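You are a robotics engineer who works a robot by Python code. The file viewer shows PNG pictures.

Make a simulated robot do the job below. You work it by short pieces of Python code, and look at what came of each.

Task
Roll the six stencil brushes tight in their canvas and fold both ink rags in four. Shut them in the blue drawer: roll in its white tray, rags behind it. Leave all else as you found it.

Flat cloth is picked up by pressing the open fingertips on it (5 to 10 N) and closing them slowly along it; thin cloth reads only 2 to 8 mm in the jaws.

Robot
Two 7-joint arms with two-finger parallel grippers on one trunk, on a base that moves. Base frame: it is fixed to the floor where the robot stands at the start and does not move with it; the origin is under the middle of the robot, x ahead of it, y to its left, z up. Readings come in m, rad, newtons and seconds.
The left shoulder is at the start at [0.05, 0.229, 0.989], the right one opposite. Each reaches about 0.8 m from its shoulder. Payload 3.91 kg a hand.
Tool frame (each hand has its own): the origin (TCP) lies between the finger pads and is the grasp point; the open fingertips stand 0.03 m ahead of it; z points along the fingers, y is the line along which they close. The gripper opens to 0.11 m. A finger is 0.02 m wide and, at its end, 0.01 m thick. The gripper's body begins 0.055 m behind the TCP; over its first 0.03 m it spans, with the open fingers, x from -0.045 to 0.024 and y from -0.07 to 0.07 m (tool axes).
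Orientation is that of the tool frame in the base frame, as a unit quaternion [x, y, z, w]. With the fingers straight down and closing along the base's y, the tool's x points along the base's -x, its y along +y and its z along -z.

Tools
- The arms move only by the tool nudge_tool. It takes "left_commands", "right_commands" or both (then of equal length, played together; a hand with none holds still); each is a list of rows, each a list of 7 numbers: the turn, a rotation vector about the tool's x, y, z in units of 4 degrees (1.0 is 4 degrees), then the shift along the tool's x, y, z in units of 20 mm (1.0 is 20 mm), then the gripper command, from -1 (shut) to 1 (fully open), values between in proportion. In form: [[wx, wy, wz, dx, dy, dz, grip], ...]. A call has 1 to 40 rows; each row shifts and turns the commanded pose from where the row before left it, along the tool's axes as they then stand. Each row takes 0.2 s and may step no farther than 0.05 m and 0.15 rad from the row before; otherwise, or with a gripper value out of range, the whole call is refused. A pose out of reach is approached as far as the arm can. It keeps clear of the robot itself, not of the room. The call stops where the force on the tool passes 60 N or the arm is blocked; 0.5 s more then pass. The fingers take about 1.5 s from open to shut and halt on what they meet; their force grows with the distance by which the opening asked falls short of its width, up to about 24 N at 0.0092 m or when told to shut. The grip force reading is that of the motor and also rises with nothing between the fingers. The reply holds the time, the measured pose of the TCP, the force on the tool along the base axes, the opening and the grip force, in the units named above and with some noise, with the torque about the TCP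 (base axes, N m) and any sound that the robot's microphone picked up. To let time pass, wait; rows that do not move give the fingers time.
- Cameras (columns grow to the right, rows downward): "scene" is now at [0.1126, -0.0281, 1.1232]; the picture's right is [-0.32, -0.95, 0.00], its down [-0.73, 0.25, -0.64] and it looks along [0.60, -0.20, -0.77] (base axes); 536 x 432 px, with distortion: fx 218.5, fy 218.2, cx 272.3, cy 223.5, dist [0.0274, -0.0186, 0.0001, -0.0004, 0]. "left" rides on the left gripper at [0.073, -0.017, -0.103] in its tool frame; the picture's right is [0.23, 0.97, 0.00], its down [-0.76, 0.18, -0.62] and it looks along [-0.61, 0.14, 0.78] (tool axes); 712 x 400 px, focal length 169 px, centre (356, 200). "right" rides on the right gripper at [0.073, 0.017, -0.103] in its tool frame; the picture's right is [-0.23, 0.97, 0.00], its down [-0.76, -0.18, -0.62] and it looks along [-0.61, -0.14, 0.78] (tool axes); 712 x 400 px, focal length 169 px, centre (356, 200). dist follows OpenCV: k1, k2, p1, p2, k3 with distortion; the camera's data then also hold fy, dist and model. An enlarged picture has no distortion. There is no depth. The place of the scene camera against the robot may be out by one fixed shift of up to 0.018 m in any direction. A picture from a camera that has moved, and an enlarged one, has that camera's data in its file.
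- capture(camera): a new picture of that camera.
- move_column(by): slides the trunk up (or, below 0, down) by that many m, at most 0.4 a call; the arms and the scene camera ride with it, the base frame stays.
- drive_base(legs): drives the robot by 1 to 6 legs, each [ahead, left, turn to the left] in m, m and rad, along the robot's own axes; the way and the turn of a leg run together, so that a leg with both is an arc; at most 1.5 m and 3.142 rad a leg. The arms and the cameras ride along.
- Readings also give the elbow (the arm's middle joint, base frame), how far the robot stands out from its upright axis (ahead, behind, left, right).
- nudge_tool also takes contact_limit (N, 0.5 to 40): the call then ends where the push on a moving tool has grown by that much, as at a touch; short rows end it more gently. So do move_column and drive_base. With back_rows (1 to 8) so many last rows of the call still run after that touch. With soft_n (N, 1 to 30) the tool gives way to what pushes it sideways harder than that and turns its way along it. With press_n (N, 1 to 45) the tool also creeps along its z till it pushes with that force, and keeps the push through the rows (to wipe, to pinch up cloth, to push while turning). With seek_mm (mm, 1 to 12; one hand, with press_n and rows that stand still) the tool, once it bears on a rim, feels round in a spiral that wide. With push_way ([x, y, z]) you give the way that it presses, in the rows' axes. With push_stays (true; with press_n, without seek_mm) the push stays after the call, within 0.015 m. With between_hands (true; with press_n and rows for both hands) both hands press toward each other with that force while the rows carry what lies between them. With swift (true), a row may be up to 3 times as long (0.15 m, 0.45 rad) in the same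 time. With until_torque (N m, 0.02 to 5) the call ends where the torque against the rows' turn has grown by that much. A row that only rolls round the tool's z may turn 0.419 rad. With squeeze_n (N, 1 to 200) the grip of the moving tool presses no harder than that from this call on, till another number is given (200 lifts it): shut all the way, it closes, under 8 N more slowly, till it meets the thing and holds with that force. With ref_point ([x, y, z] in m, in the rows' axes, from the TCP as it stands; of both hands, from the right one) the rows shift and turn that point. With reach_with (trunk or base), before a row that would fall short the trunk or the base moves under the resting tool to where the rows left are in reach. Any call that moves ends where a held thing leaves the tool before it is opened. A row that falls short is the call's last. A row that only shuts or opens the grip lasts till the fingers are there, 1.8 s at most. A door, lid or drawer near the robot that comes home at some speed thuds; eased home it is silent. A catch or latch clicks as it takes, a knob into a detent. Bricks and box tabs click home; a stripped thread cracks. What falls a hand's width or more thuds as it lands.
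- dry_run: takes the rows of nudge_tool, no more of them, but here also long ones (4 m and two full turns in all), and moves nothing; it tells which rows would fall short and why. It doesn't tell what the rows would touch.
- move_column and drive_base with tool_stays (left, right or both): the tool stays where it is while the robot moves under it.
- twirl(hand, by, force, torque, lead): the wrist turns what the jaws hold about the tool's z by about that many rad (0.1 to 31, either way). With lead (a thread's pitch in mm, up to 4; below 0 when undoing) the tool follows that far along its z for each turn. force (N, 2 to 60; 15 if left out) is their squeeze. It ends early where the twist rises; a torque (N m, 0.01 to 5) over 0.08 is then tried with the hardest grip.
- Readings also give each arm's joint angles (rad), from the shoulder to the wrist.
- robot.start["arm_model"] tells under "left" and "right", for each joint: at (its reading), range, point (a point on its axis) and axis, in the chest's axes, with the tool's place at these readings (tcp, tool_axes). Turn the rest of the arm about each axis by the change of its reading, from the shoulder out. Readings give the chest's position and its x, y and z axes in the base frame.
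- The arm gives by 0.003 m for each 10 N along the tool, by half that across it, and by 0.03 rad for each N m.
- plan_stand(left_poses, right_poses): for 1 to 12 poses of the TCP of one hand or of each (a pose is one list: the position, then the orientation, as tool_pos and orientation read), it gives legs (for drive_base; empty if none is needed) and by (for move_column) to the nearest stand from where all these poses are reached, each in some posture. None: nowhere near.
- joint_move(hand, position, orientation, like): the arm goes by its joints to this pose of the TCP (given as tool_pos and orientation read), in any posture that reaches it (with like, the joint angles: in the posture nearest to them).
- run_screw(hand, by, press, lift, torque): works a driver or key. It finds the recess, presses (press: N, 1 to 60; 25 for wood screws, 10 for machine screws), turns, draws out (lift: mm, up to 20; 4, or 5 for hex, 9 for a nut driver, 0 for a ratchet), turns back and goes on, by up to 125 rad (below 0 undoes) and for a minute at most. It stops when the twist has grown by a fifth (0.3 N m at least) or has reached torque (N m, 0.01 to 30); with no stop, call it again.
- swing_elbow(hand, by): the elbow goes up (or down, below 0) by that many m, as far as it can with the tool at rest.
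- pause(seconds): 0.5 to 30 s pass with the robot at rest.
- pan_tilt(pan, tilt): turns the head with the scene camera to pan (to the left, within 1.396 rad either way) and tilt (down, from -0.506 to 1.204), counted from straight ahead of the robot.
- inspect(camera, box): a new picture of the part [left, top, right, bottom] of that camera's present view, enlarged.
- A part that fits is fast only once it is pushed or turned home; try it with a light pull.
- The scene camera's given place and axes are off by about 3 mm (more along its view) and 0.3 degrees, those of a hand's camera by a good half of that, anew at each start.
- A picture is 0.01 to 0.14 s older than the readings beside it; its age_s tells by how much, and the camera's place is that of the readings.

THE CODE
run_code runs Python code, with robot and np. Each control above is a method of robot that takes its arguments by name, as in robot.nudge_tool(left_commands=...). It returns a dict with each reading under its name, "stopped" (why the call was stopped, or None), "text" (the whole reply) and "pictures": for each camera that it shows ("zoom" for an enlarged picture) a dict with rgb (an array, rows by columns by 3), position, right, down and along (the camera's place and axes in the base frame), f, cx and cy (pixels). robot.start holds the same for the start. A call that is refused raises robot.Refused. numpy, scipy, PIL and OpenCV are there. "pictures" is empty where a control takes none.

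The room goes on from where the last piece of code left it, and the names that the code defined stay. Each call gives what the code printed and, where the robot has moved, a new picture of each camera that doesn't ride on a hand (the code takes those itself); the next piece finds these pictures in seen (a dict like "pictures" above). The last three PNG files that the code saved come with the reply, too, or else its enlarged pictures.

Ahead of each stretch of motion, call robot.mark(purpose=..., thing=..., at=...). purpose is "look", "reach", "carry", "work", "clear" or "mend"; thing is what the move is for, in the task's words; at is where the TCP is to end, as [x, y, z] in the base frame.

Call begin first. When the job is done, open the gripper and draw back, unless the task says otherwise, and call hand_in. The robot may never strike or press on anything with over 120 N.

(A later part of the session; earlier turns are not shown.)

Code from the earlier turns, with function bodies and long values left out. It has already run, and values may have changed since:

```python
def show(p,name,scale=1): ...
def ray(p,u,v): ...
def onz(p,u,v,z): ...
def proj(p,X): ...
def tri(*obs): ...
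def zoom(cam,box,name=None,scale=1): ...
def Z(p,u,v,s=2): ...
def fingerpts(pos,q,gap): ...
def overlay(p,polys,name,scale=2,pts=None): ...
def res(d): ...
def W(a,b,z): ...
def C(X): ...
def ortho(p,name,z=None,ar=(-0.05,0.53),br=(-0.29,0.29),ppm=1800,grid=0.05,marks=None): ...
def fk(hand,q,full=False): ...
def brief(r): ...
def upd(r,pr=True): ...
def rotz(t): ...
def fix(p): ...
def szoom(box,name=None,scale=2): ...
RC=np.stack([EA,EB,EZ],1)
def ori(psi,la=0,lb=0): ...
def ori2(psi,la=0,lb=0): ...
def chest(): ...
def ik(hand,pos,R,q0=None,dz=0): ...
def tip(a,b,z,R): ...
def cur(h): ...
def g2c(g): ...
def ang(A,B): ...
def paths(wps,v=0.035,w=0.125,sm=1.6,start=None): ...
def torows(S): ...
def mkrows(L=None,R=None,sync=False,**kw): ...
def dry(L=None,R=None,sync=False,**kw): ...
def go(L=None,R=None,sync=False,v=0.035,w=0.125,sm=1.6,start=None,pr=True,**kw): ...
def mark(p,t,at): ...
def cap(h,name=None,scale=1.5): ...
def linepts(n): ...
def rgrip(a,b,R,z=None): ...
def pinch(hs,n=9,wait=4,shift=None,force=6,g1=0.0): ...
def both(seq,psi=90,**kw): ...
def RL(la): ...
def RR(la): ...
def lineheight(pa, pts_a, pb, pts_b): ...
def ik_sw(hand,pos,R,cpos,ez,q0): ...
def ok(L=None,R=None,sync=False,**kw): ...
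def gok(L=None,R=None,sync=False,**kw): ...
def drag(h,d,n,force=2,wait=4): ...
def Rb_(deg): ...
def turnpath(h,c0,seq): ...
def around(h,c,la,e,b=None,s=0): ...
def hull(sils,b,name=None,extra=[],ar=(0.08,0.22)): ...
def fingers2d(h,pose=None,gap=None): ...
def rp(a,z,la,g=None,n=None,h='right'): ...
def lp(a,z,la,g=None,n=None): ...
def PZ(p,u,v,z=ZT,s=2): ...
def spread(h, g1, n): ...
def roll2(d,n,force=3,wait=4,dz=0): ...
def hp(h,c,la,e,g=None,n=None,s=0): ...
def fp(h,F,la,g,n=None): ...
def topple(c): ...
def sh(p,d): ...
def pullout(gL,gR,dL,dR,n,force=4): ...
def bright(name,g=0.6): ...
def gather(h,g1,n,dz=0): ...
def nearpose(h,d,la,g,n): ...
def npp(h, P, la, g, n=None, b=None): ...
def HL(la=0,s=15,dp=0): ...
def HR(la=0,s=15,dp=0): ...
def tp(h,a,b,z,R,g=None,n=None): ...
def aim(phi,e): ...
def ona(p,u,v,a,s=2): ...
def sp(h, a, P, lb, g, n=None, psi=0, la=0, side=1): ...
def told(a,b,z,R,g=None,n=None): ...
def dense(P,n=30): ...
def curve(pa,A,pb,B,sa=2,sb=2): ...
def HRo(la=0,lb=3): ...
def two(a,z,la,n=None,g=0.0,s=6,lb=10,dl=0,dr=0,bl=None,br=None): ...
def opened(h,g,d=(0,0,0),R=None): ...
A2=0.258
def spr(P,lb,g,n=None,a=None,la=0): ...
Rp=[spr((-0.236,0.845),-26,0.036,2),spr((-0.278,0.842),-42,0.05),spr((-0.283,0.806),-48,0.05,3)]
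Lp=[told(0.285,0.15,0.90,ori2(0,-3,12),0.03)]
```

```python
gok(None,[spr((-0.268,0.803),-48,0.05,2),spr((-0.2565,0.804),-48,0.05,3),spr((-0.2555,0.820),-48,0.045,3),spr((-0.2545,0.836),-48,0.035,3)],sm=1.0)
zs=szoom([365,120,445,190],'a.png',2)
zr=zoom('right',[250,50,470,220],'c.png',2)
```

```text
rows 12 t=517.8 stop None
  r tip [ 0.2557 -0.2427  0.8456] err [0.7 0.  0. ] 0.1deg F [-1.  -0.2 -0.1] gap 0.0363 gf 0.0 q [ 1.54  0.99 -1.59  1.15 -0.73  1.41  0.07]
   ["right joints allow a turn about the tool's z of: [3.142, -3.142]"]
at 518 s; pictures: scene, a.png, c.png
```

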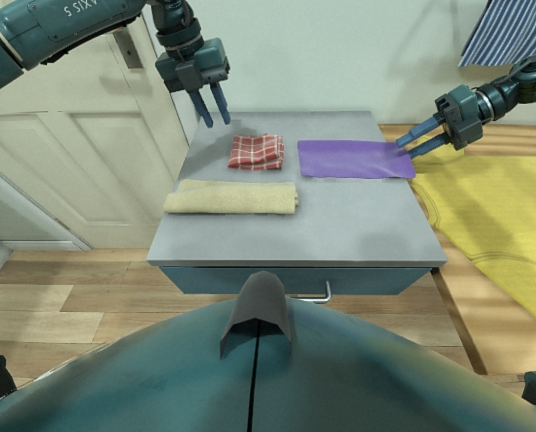

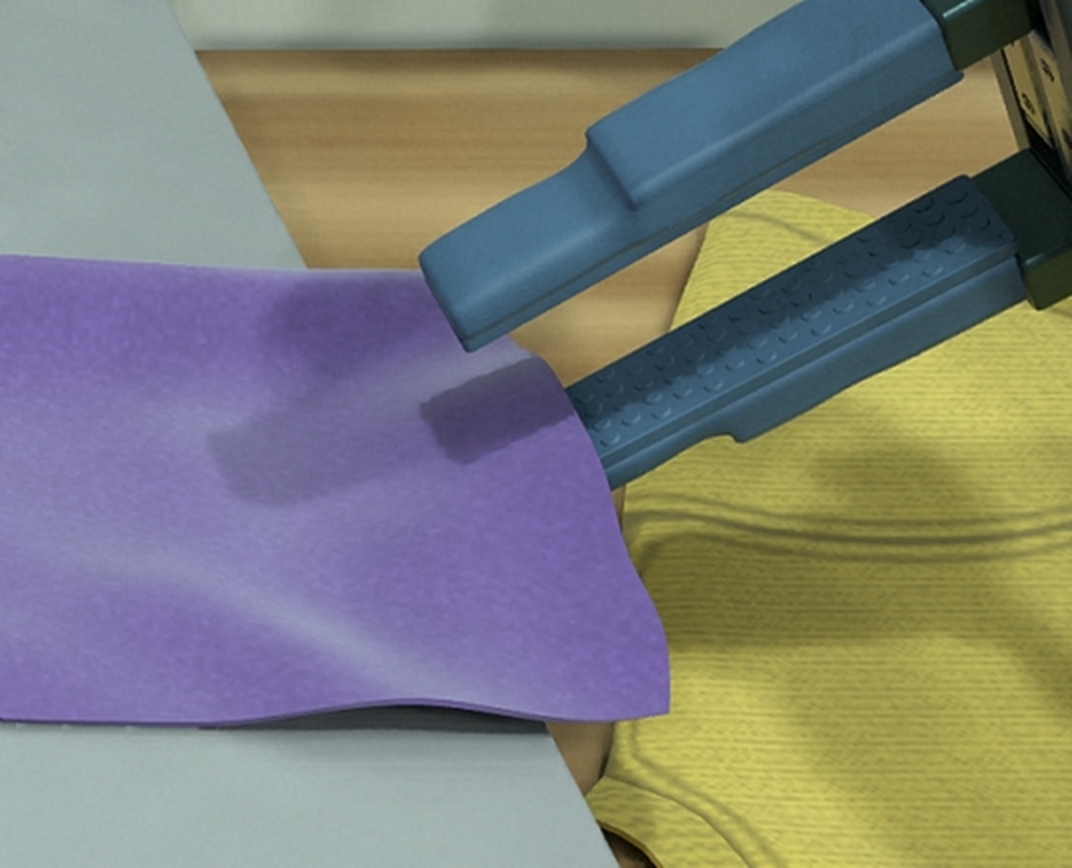

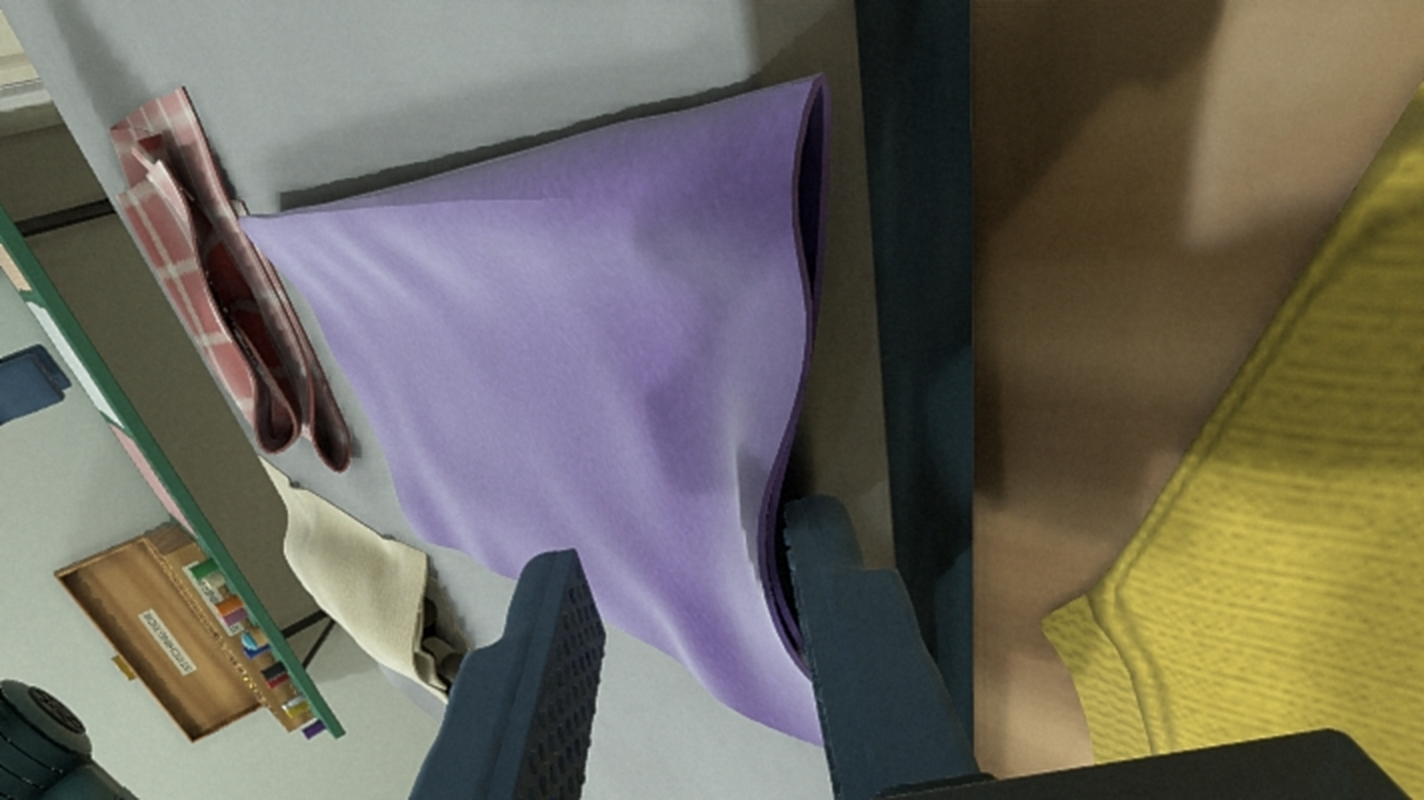

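```python
gok(None,[spr((-0.245,0.8345),-48,0.022,3),spr((-0.244,0.8345),-48,0.0,4),spr((-0.244,0.8345),-48,0.0,2)])
zs=szoom([365,120,445,190],'a.png',2)
zr=zoom('right',[250,50,470,220],'c.png',2)
```

```text
rows 11 t=520.2 stop None
  r tip [ 0.2545 -0.2441  0.8314] err [-0.5 -0.1  0.3] 0.1deg F [-0.8 -0.2  0.1] gap 0.0027 gf 22.6 q [ 1.51  0.99 -1.59  1.15 -0.73  1.4   0.05]
   ["right joints allow a turn about the tool's z of: [3.142, -3.142]"]
at 520 s; pictures: scene, a.png, c.png
```

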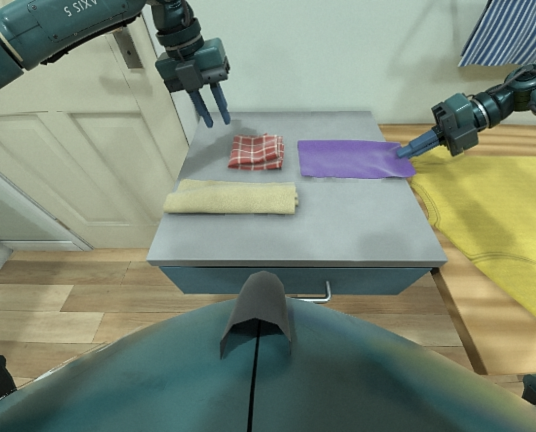

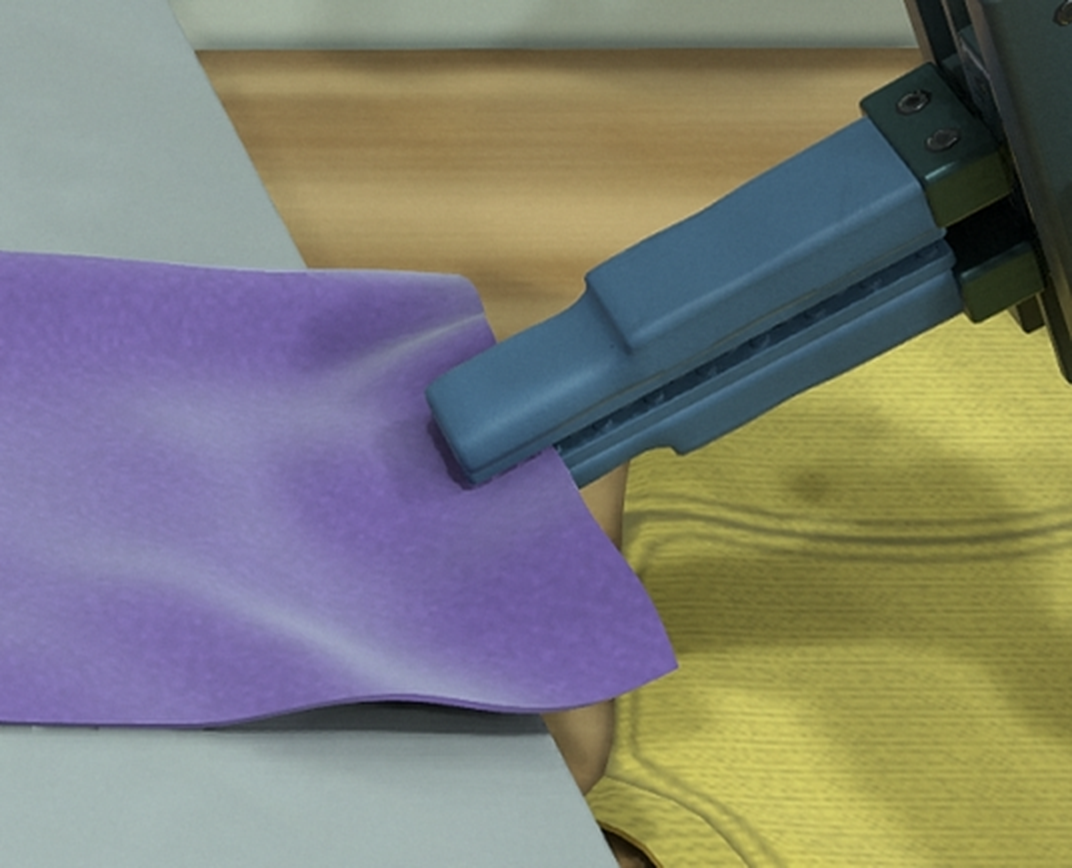

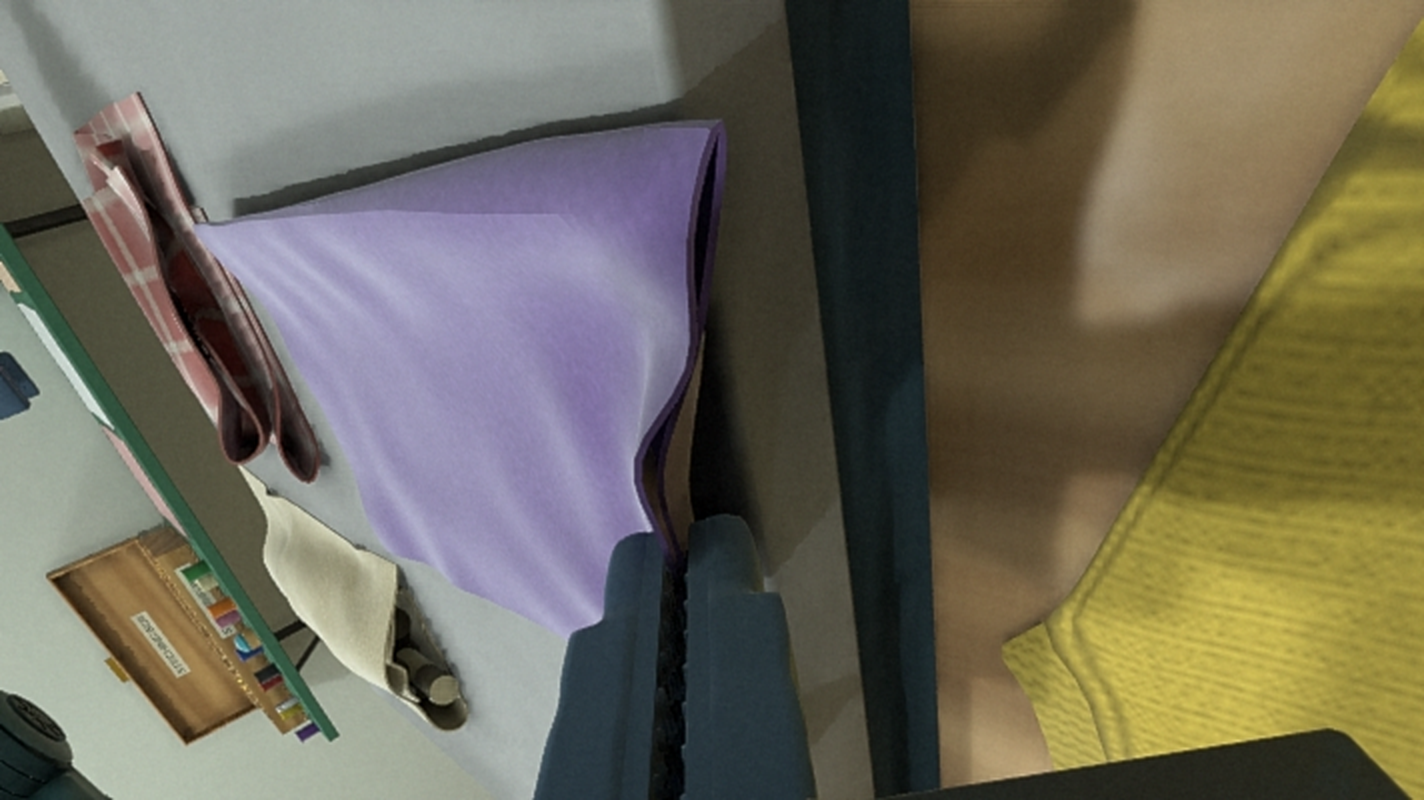

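```python
Rp=[spr((-0.232,0.872),-42,0.0,3),spr((-0.198,0.908),-27,0.0,4),spr((-0.152,0.924),-10,0.0,4)]
mark('work','purple rag, second fold',spr((-0.05,0.838),12,0.0)[0])
gok(None,Rp)
zs=szoom([280,70,430,195],'a.png',2)
zr=zoom('right',[230,30,470,220],'b.png',1.5)
zl=cap('left','c.png',1.5)
```

```text
rows 13 t=523.2 stop None
  r tip [ 0.2551 -0.1519  0.9199] err [ 0.3  0.3 -0.5] 0.4deg F [-0.7 -0.5  0.3] gap 0.0027 gf 22.9 q [ 1.94  0.65 -1.77  1.35 -1.16  1.56  0.69]
   ["right joints allow a turn about the tool's z of: [2.618, -3.665]"]
at 523 s; pictures: scene, a.png, b.png, c.png
```

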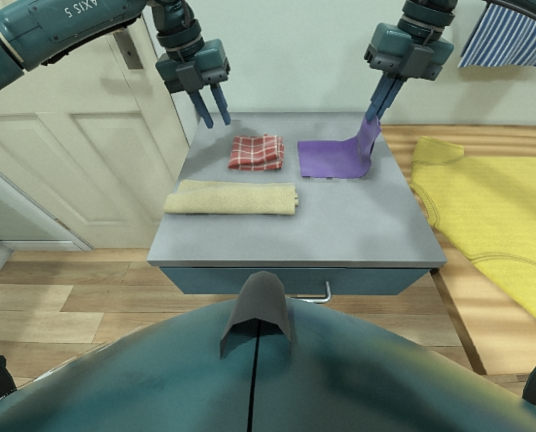

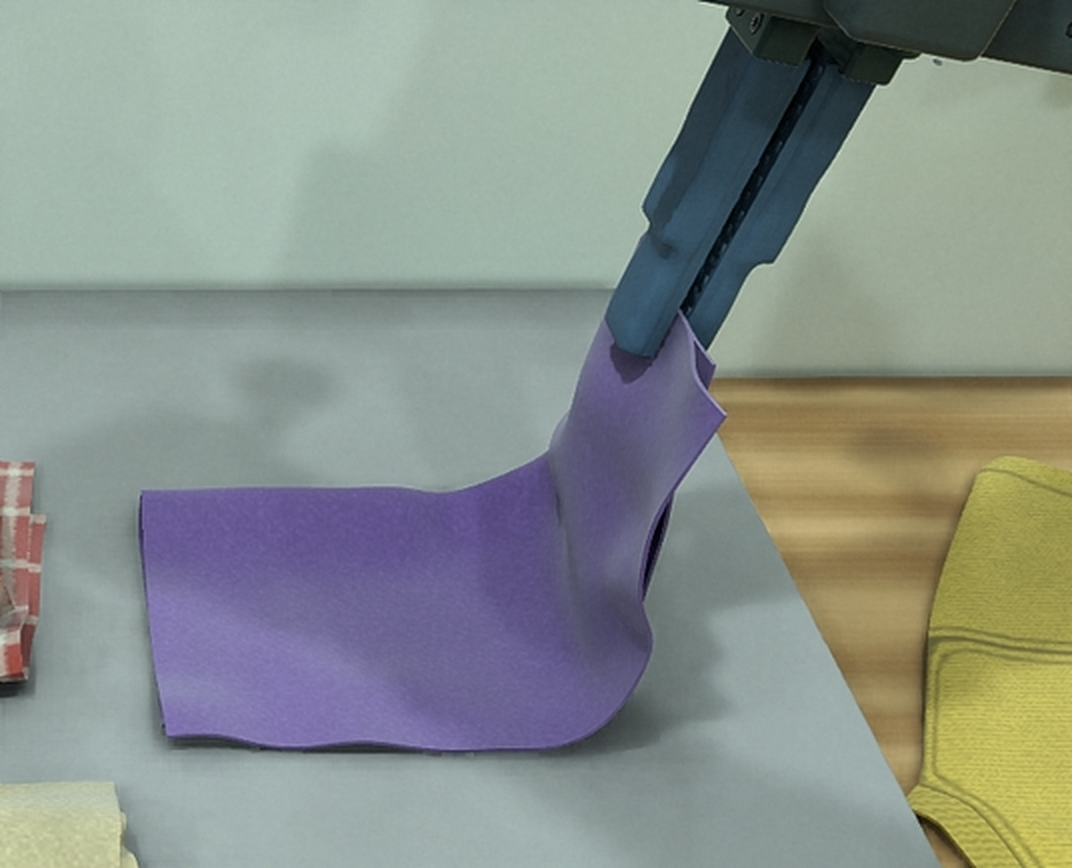

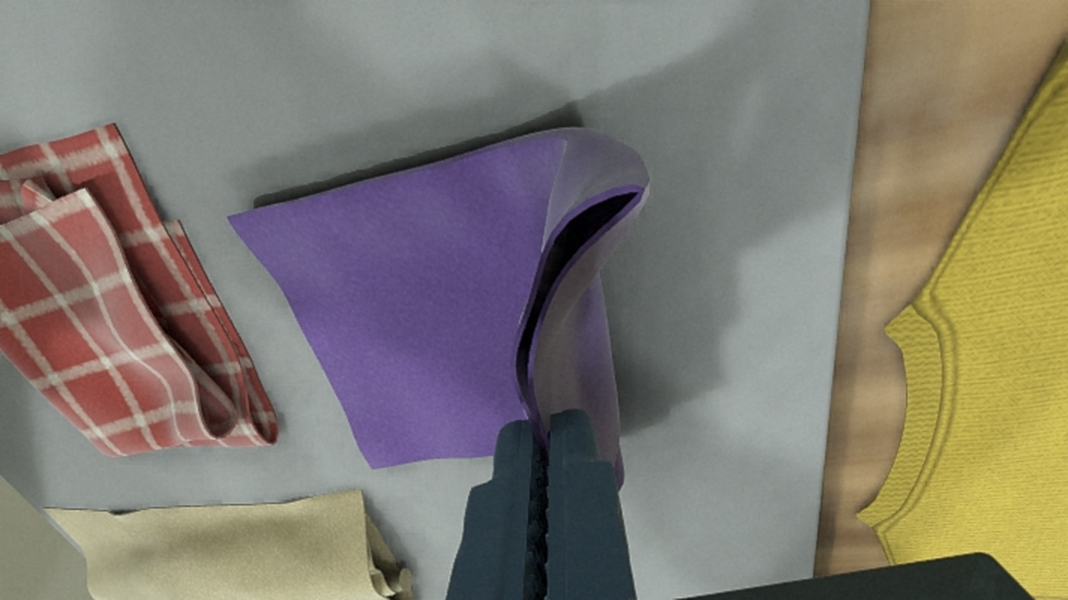

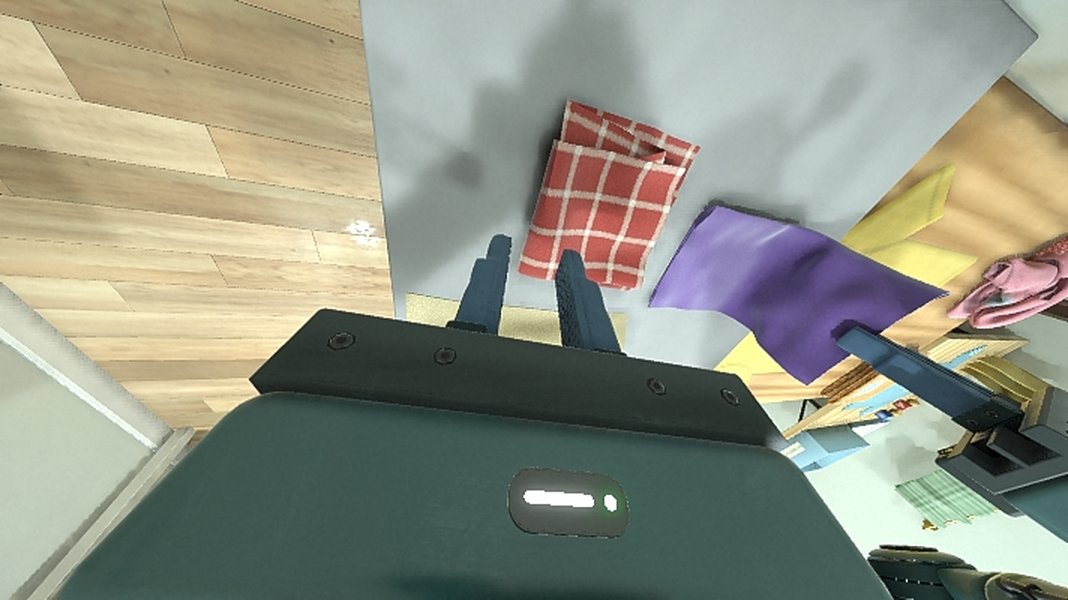

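```python
print('left end',PZ(zs,166,735,0.828),PZ(zs,142,492,0.836),PZ(zr,372,468,0.825,1.5))
Rp=[spr((-0.126,0.917),-2,0.0,3),spr((-0.096,0.896),6,0.0,3),spr((-0.073,0.869),12,0.0,3)]
gok(None,Rp)
zs=szoom([280,80,410,195],'a.png',2)
zr=zoom('right',[220,30,500,220],'b.png',1.5)
zl=zoom('left',[400,90,580,230],'c.png',1.5)
```

```text
left end [ 0.2005 -0.0252  0.828 ] [ 0.318  -0.0251  0.836 ] [ 0.2032 -0.0194  0.825 ]
rows 11 t=525.8 stop None
  r tip [ 0.2552 -0.0723  0.8658] err [0.2 0.6 0.4] 0.2deg F [-0.7 -0.4  0.2] gap 0.0027 gf 22.6 q [ 1.92  0.26 -1.92  1.26 -1.3   1.6   0.92]
   ["right joints allow a turn about the tool's z of: [2.094, -3.84]"]
at 526 s; pictures: scene, a.png, b.png, c.png
```

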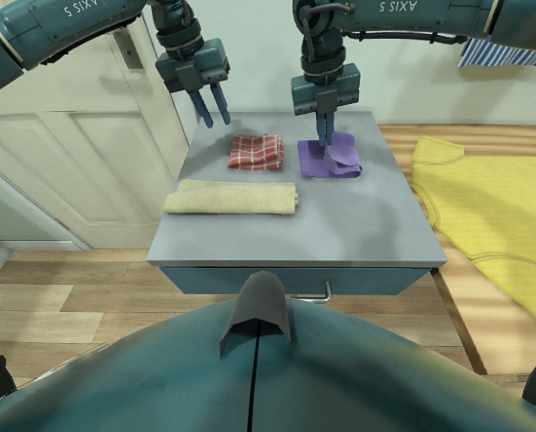

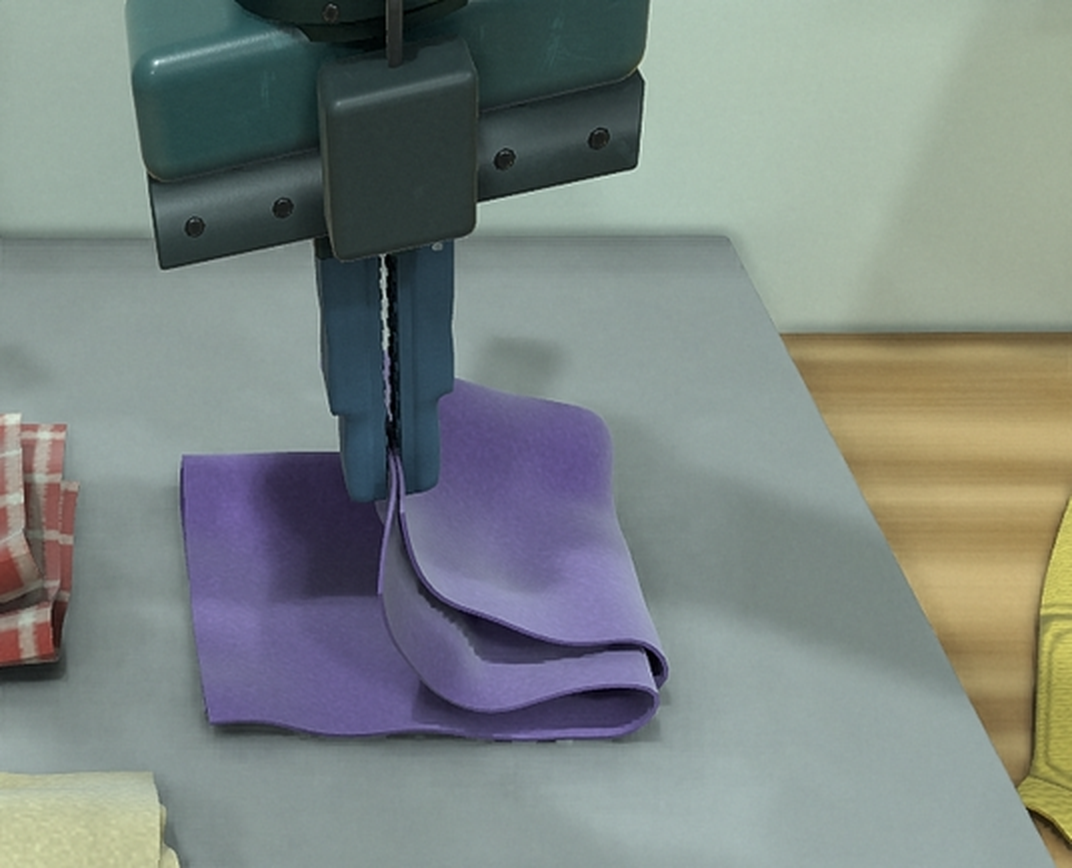

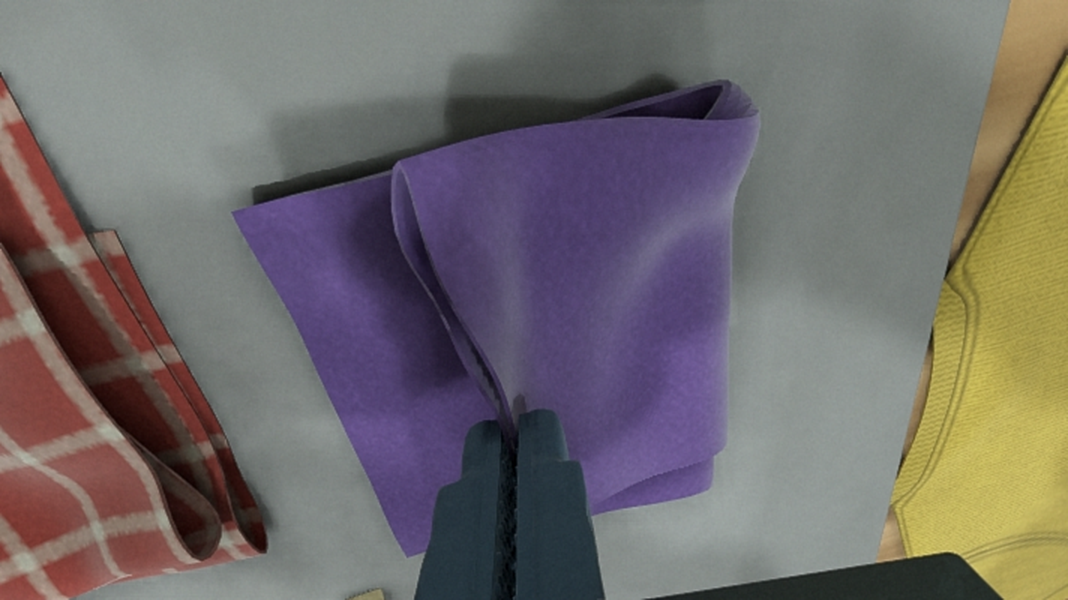

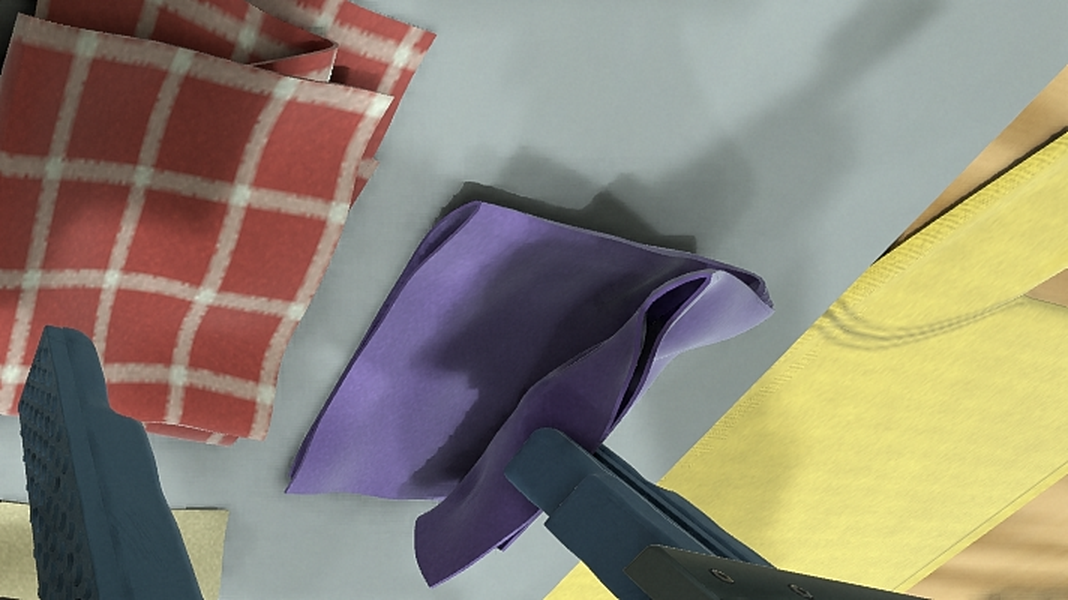

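```python
print('spine',PZ(zs,660,700,0.832),PZ(zr,712,490,0.828,1.5),PZ(zr,728,300,0.83,1.5),PZ(zr,735,85,0.835,1.5))
Rp=[spr((-0.055,0.864),17,0.0,3),spr((-0.043,0.845),22,0.0,4)]
gok(None,Rp)
zs=szoom([280,90,400,195],'a.png',2)
zr=zoom('right',[240,30,520,220],'b.png',1.5)
zl=zoom('left',[400,90,580,230],'c.png',1.5)
```

```text
spine [ 0.2052 -0.1525  0.832 ] [ 0.1893 -0.1471  0.828 ] [ 0.265  -0.1526  0.83  ] [ 0.3201 -0.1514  0.835 ]
rows 9 t=528.0 stop None
  r tip [ 0.2552 -0.0438  0.8411] err [ 0.2 -0.8 -0.4] 0.1deg F [-0.7 -0.4  0.5] gap 0.0027 gf 23.0 q [ 1.87  0.07 -1.99  1.12 -1.34  1.68  0.96]
   ["right joints allow a turn about the tool's z of: [2.094, -3.84]"]
at 528 s; pictures: scene, a.png, b.png, c.png
```

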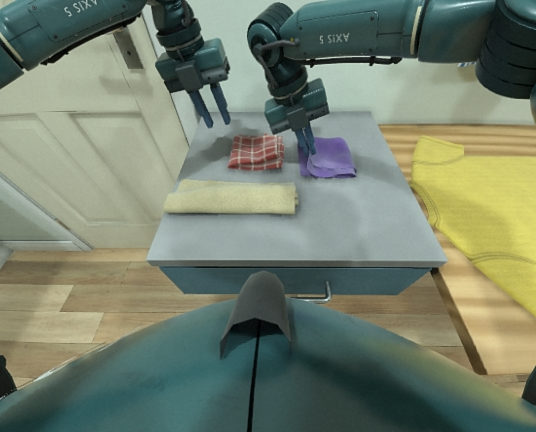

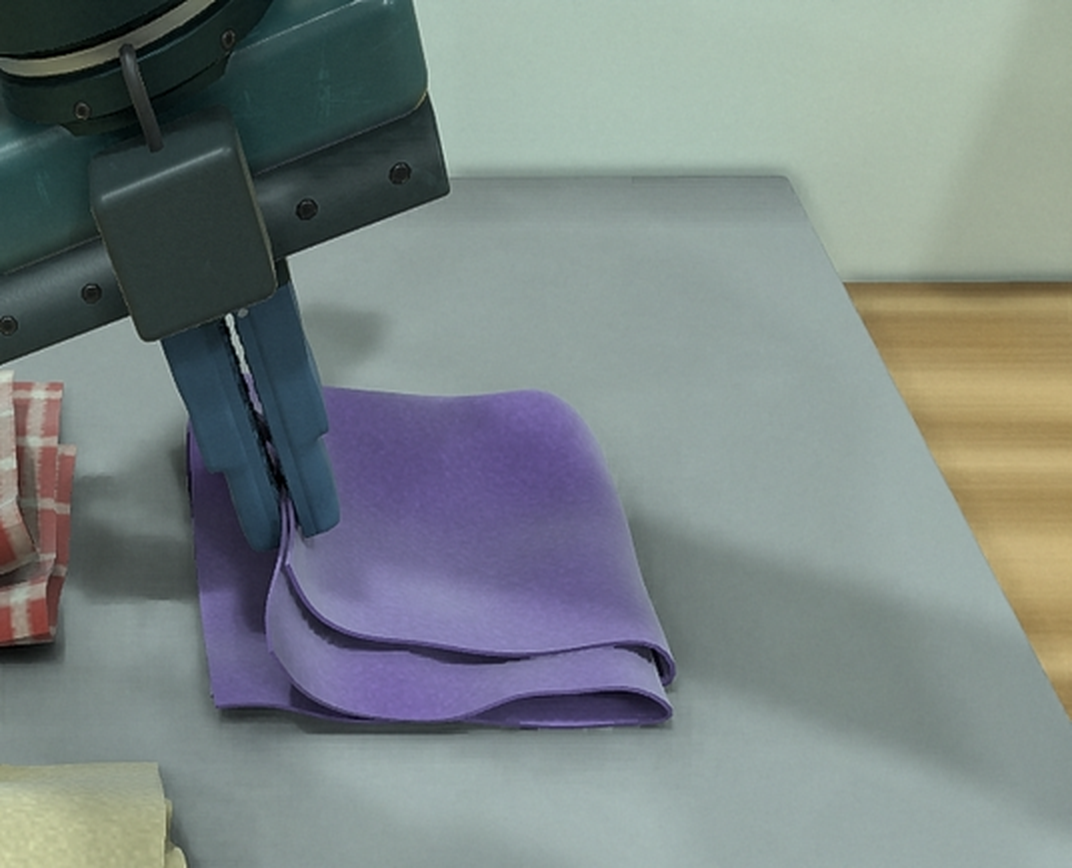

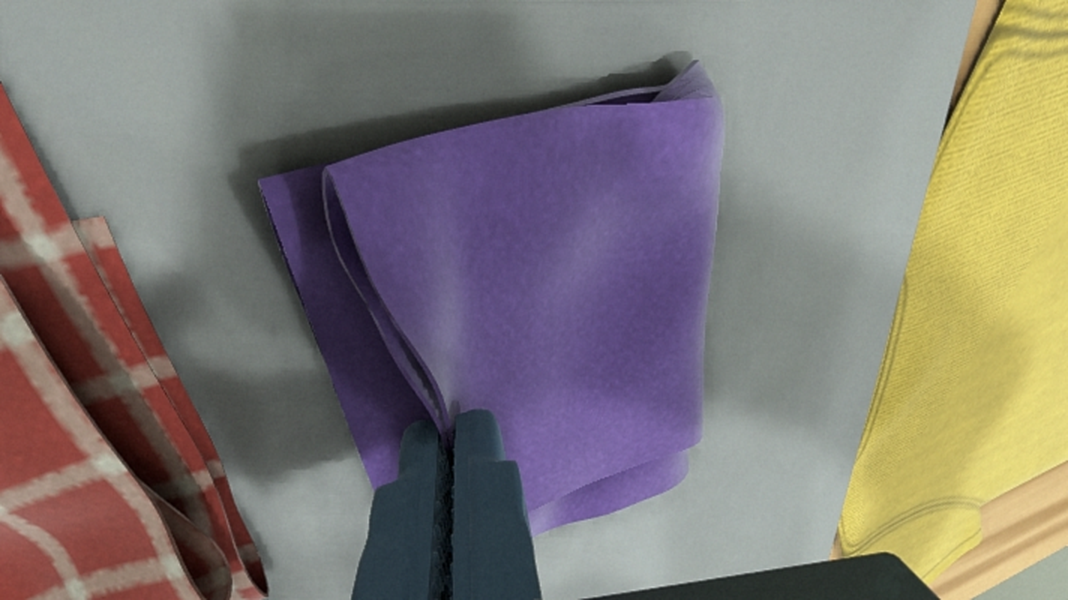

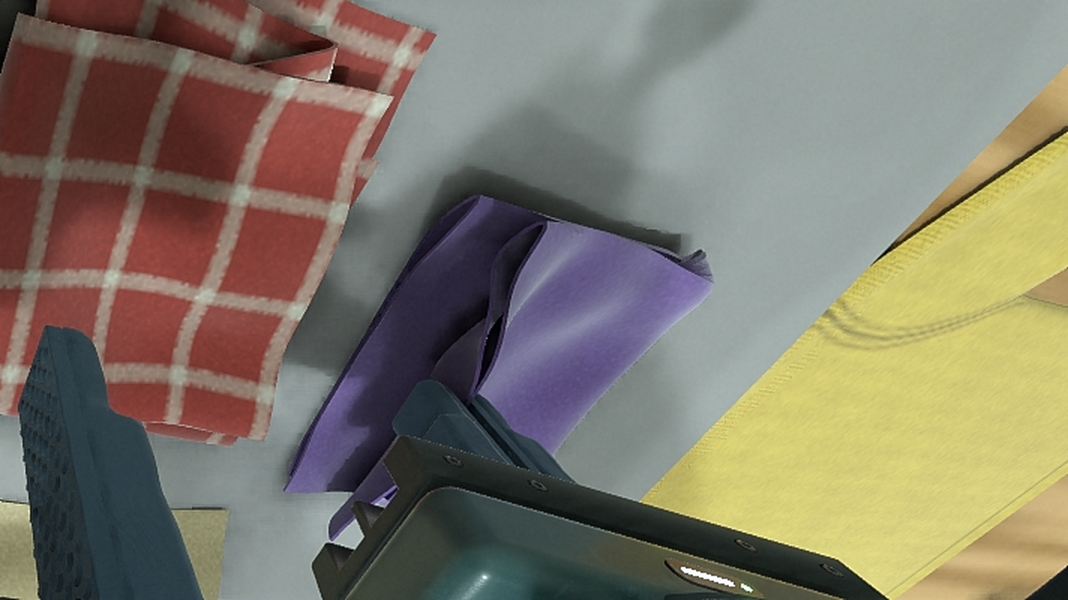

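```python
Rp=[spr((-0.042,0.846),16,0.018,4),spr((-0.032,0.847),10,0.018,2,a=A2-0.004),spr((-0.021,0.850),4,0.018,2,a=A2-0.010),spr((-0.020,0.875),0,0.018,3,a=A2-0.012)]
mark('clear','purple rag',Rp[-1][0])
gok(None,Rp)
zs=szoom([280,90,400,195],'a.png',2)
zr=zoom('right',[240,30,560,240],'b.png',1.5)
zl=zoom('left',[400,90,580,230],'c.png',1.5)
```

```text
rows 13 t=530.9 stop None
  r tip [ 0.2431 -0.0104  0.8719] err [0.1 0.7 0.4] 0.2deg F [-0.8 -0.4  0.2] gap 0.0185 gf 0.0 q [ 1.88  0.26 -1.82  1.28 -1.24  1.51  0.98]
   ["right joints allow a turn about the tool's z of: [2.094, -4.014]"]
at 531 s; pictures: scene, a.png, b.png, c.png
```

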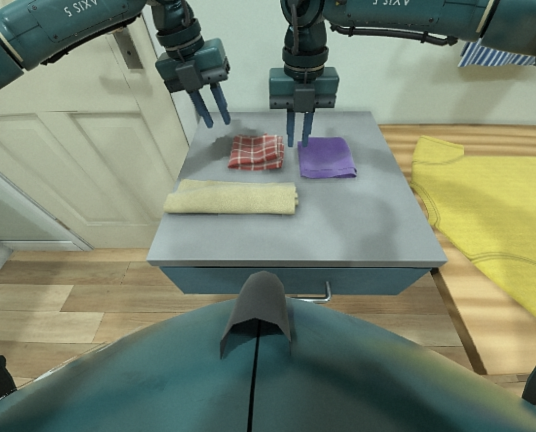

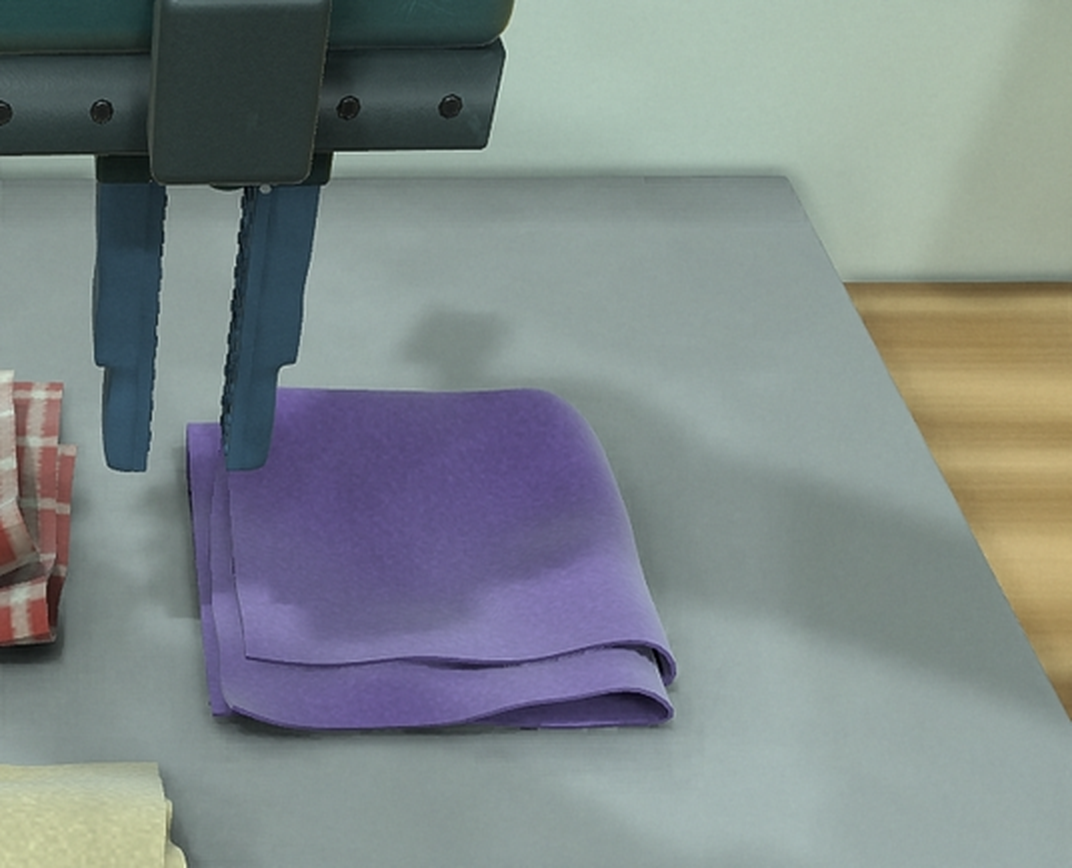

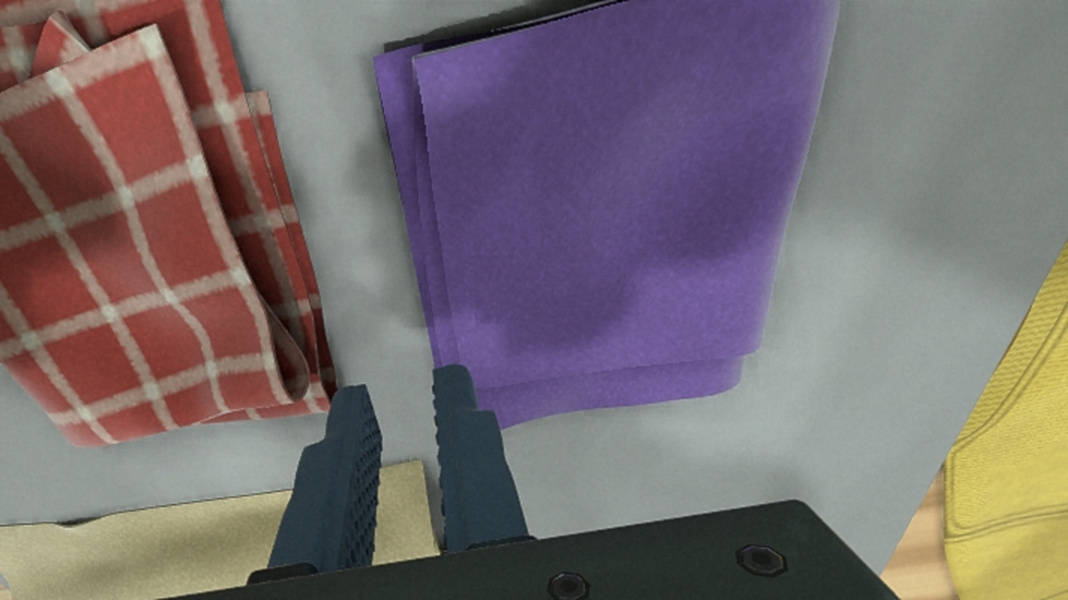

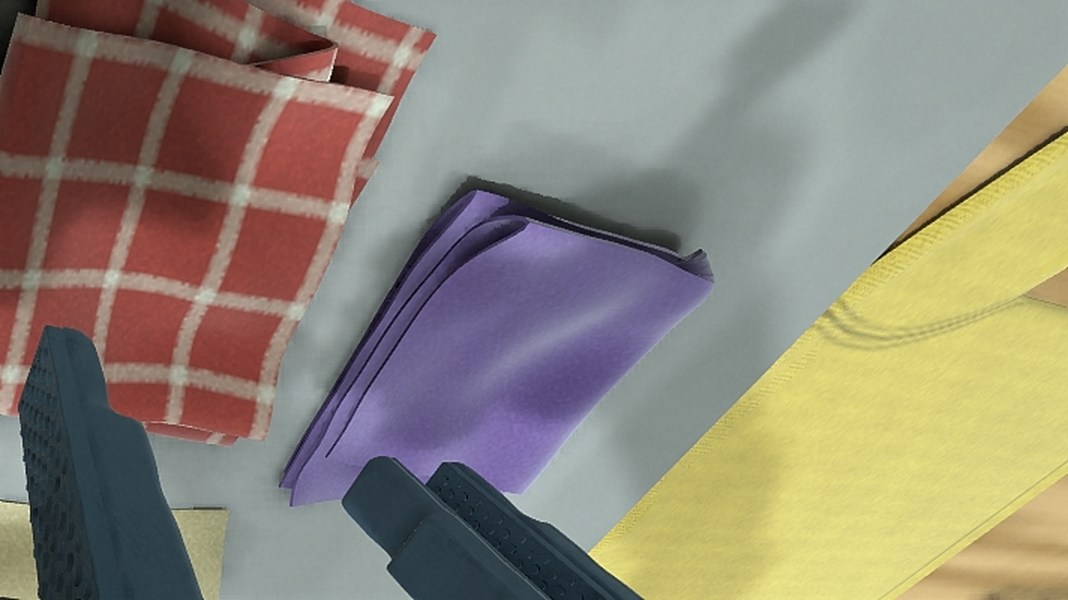

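```python
zr=zoom('right',[170,0,330,130],'a.png',2)
zl=zoom('left',[380,60,490,150],'b.png',2)
zs=szoom([225,122,295,175],'c.png',2)
```

```text
at 531 s; pictures: a.png, b.png, c.png
```

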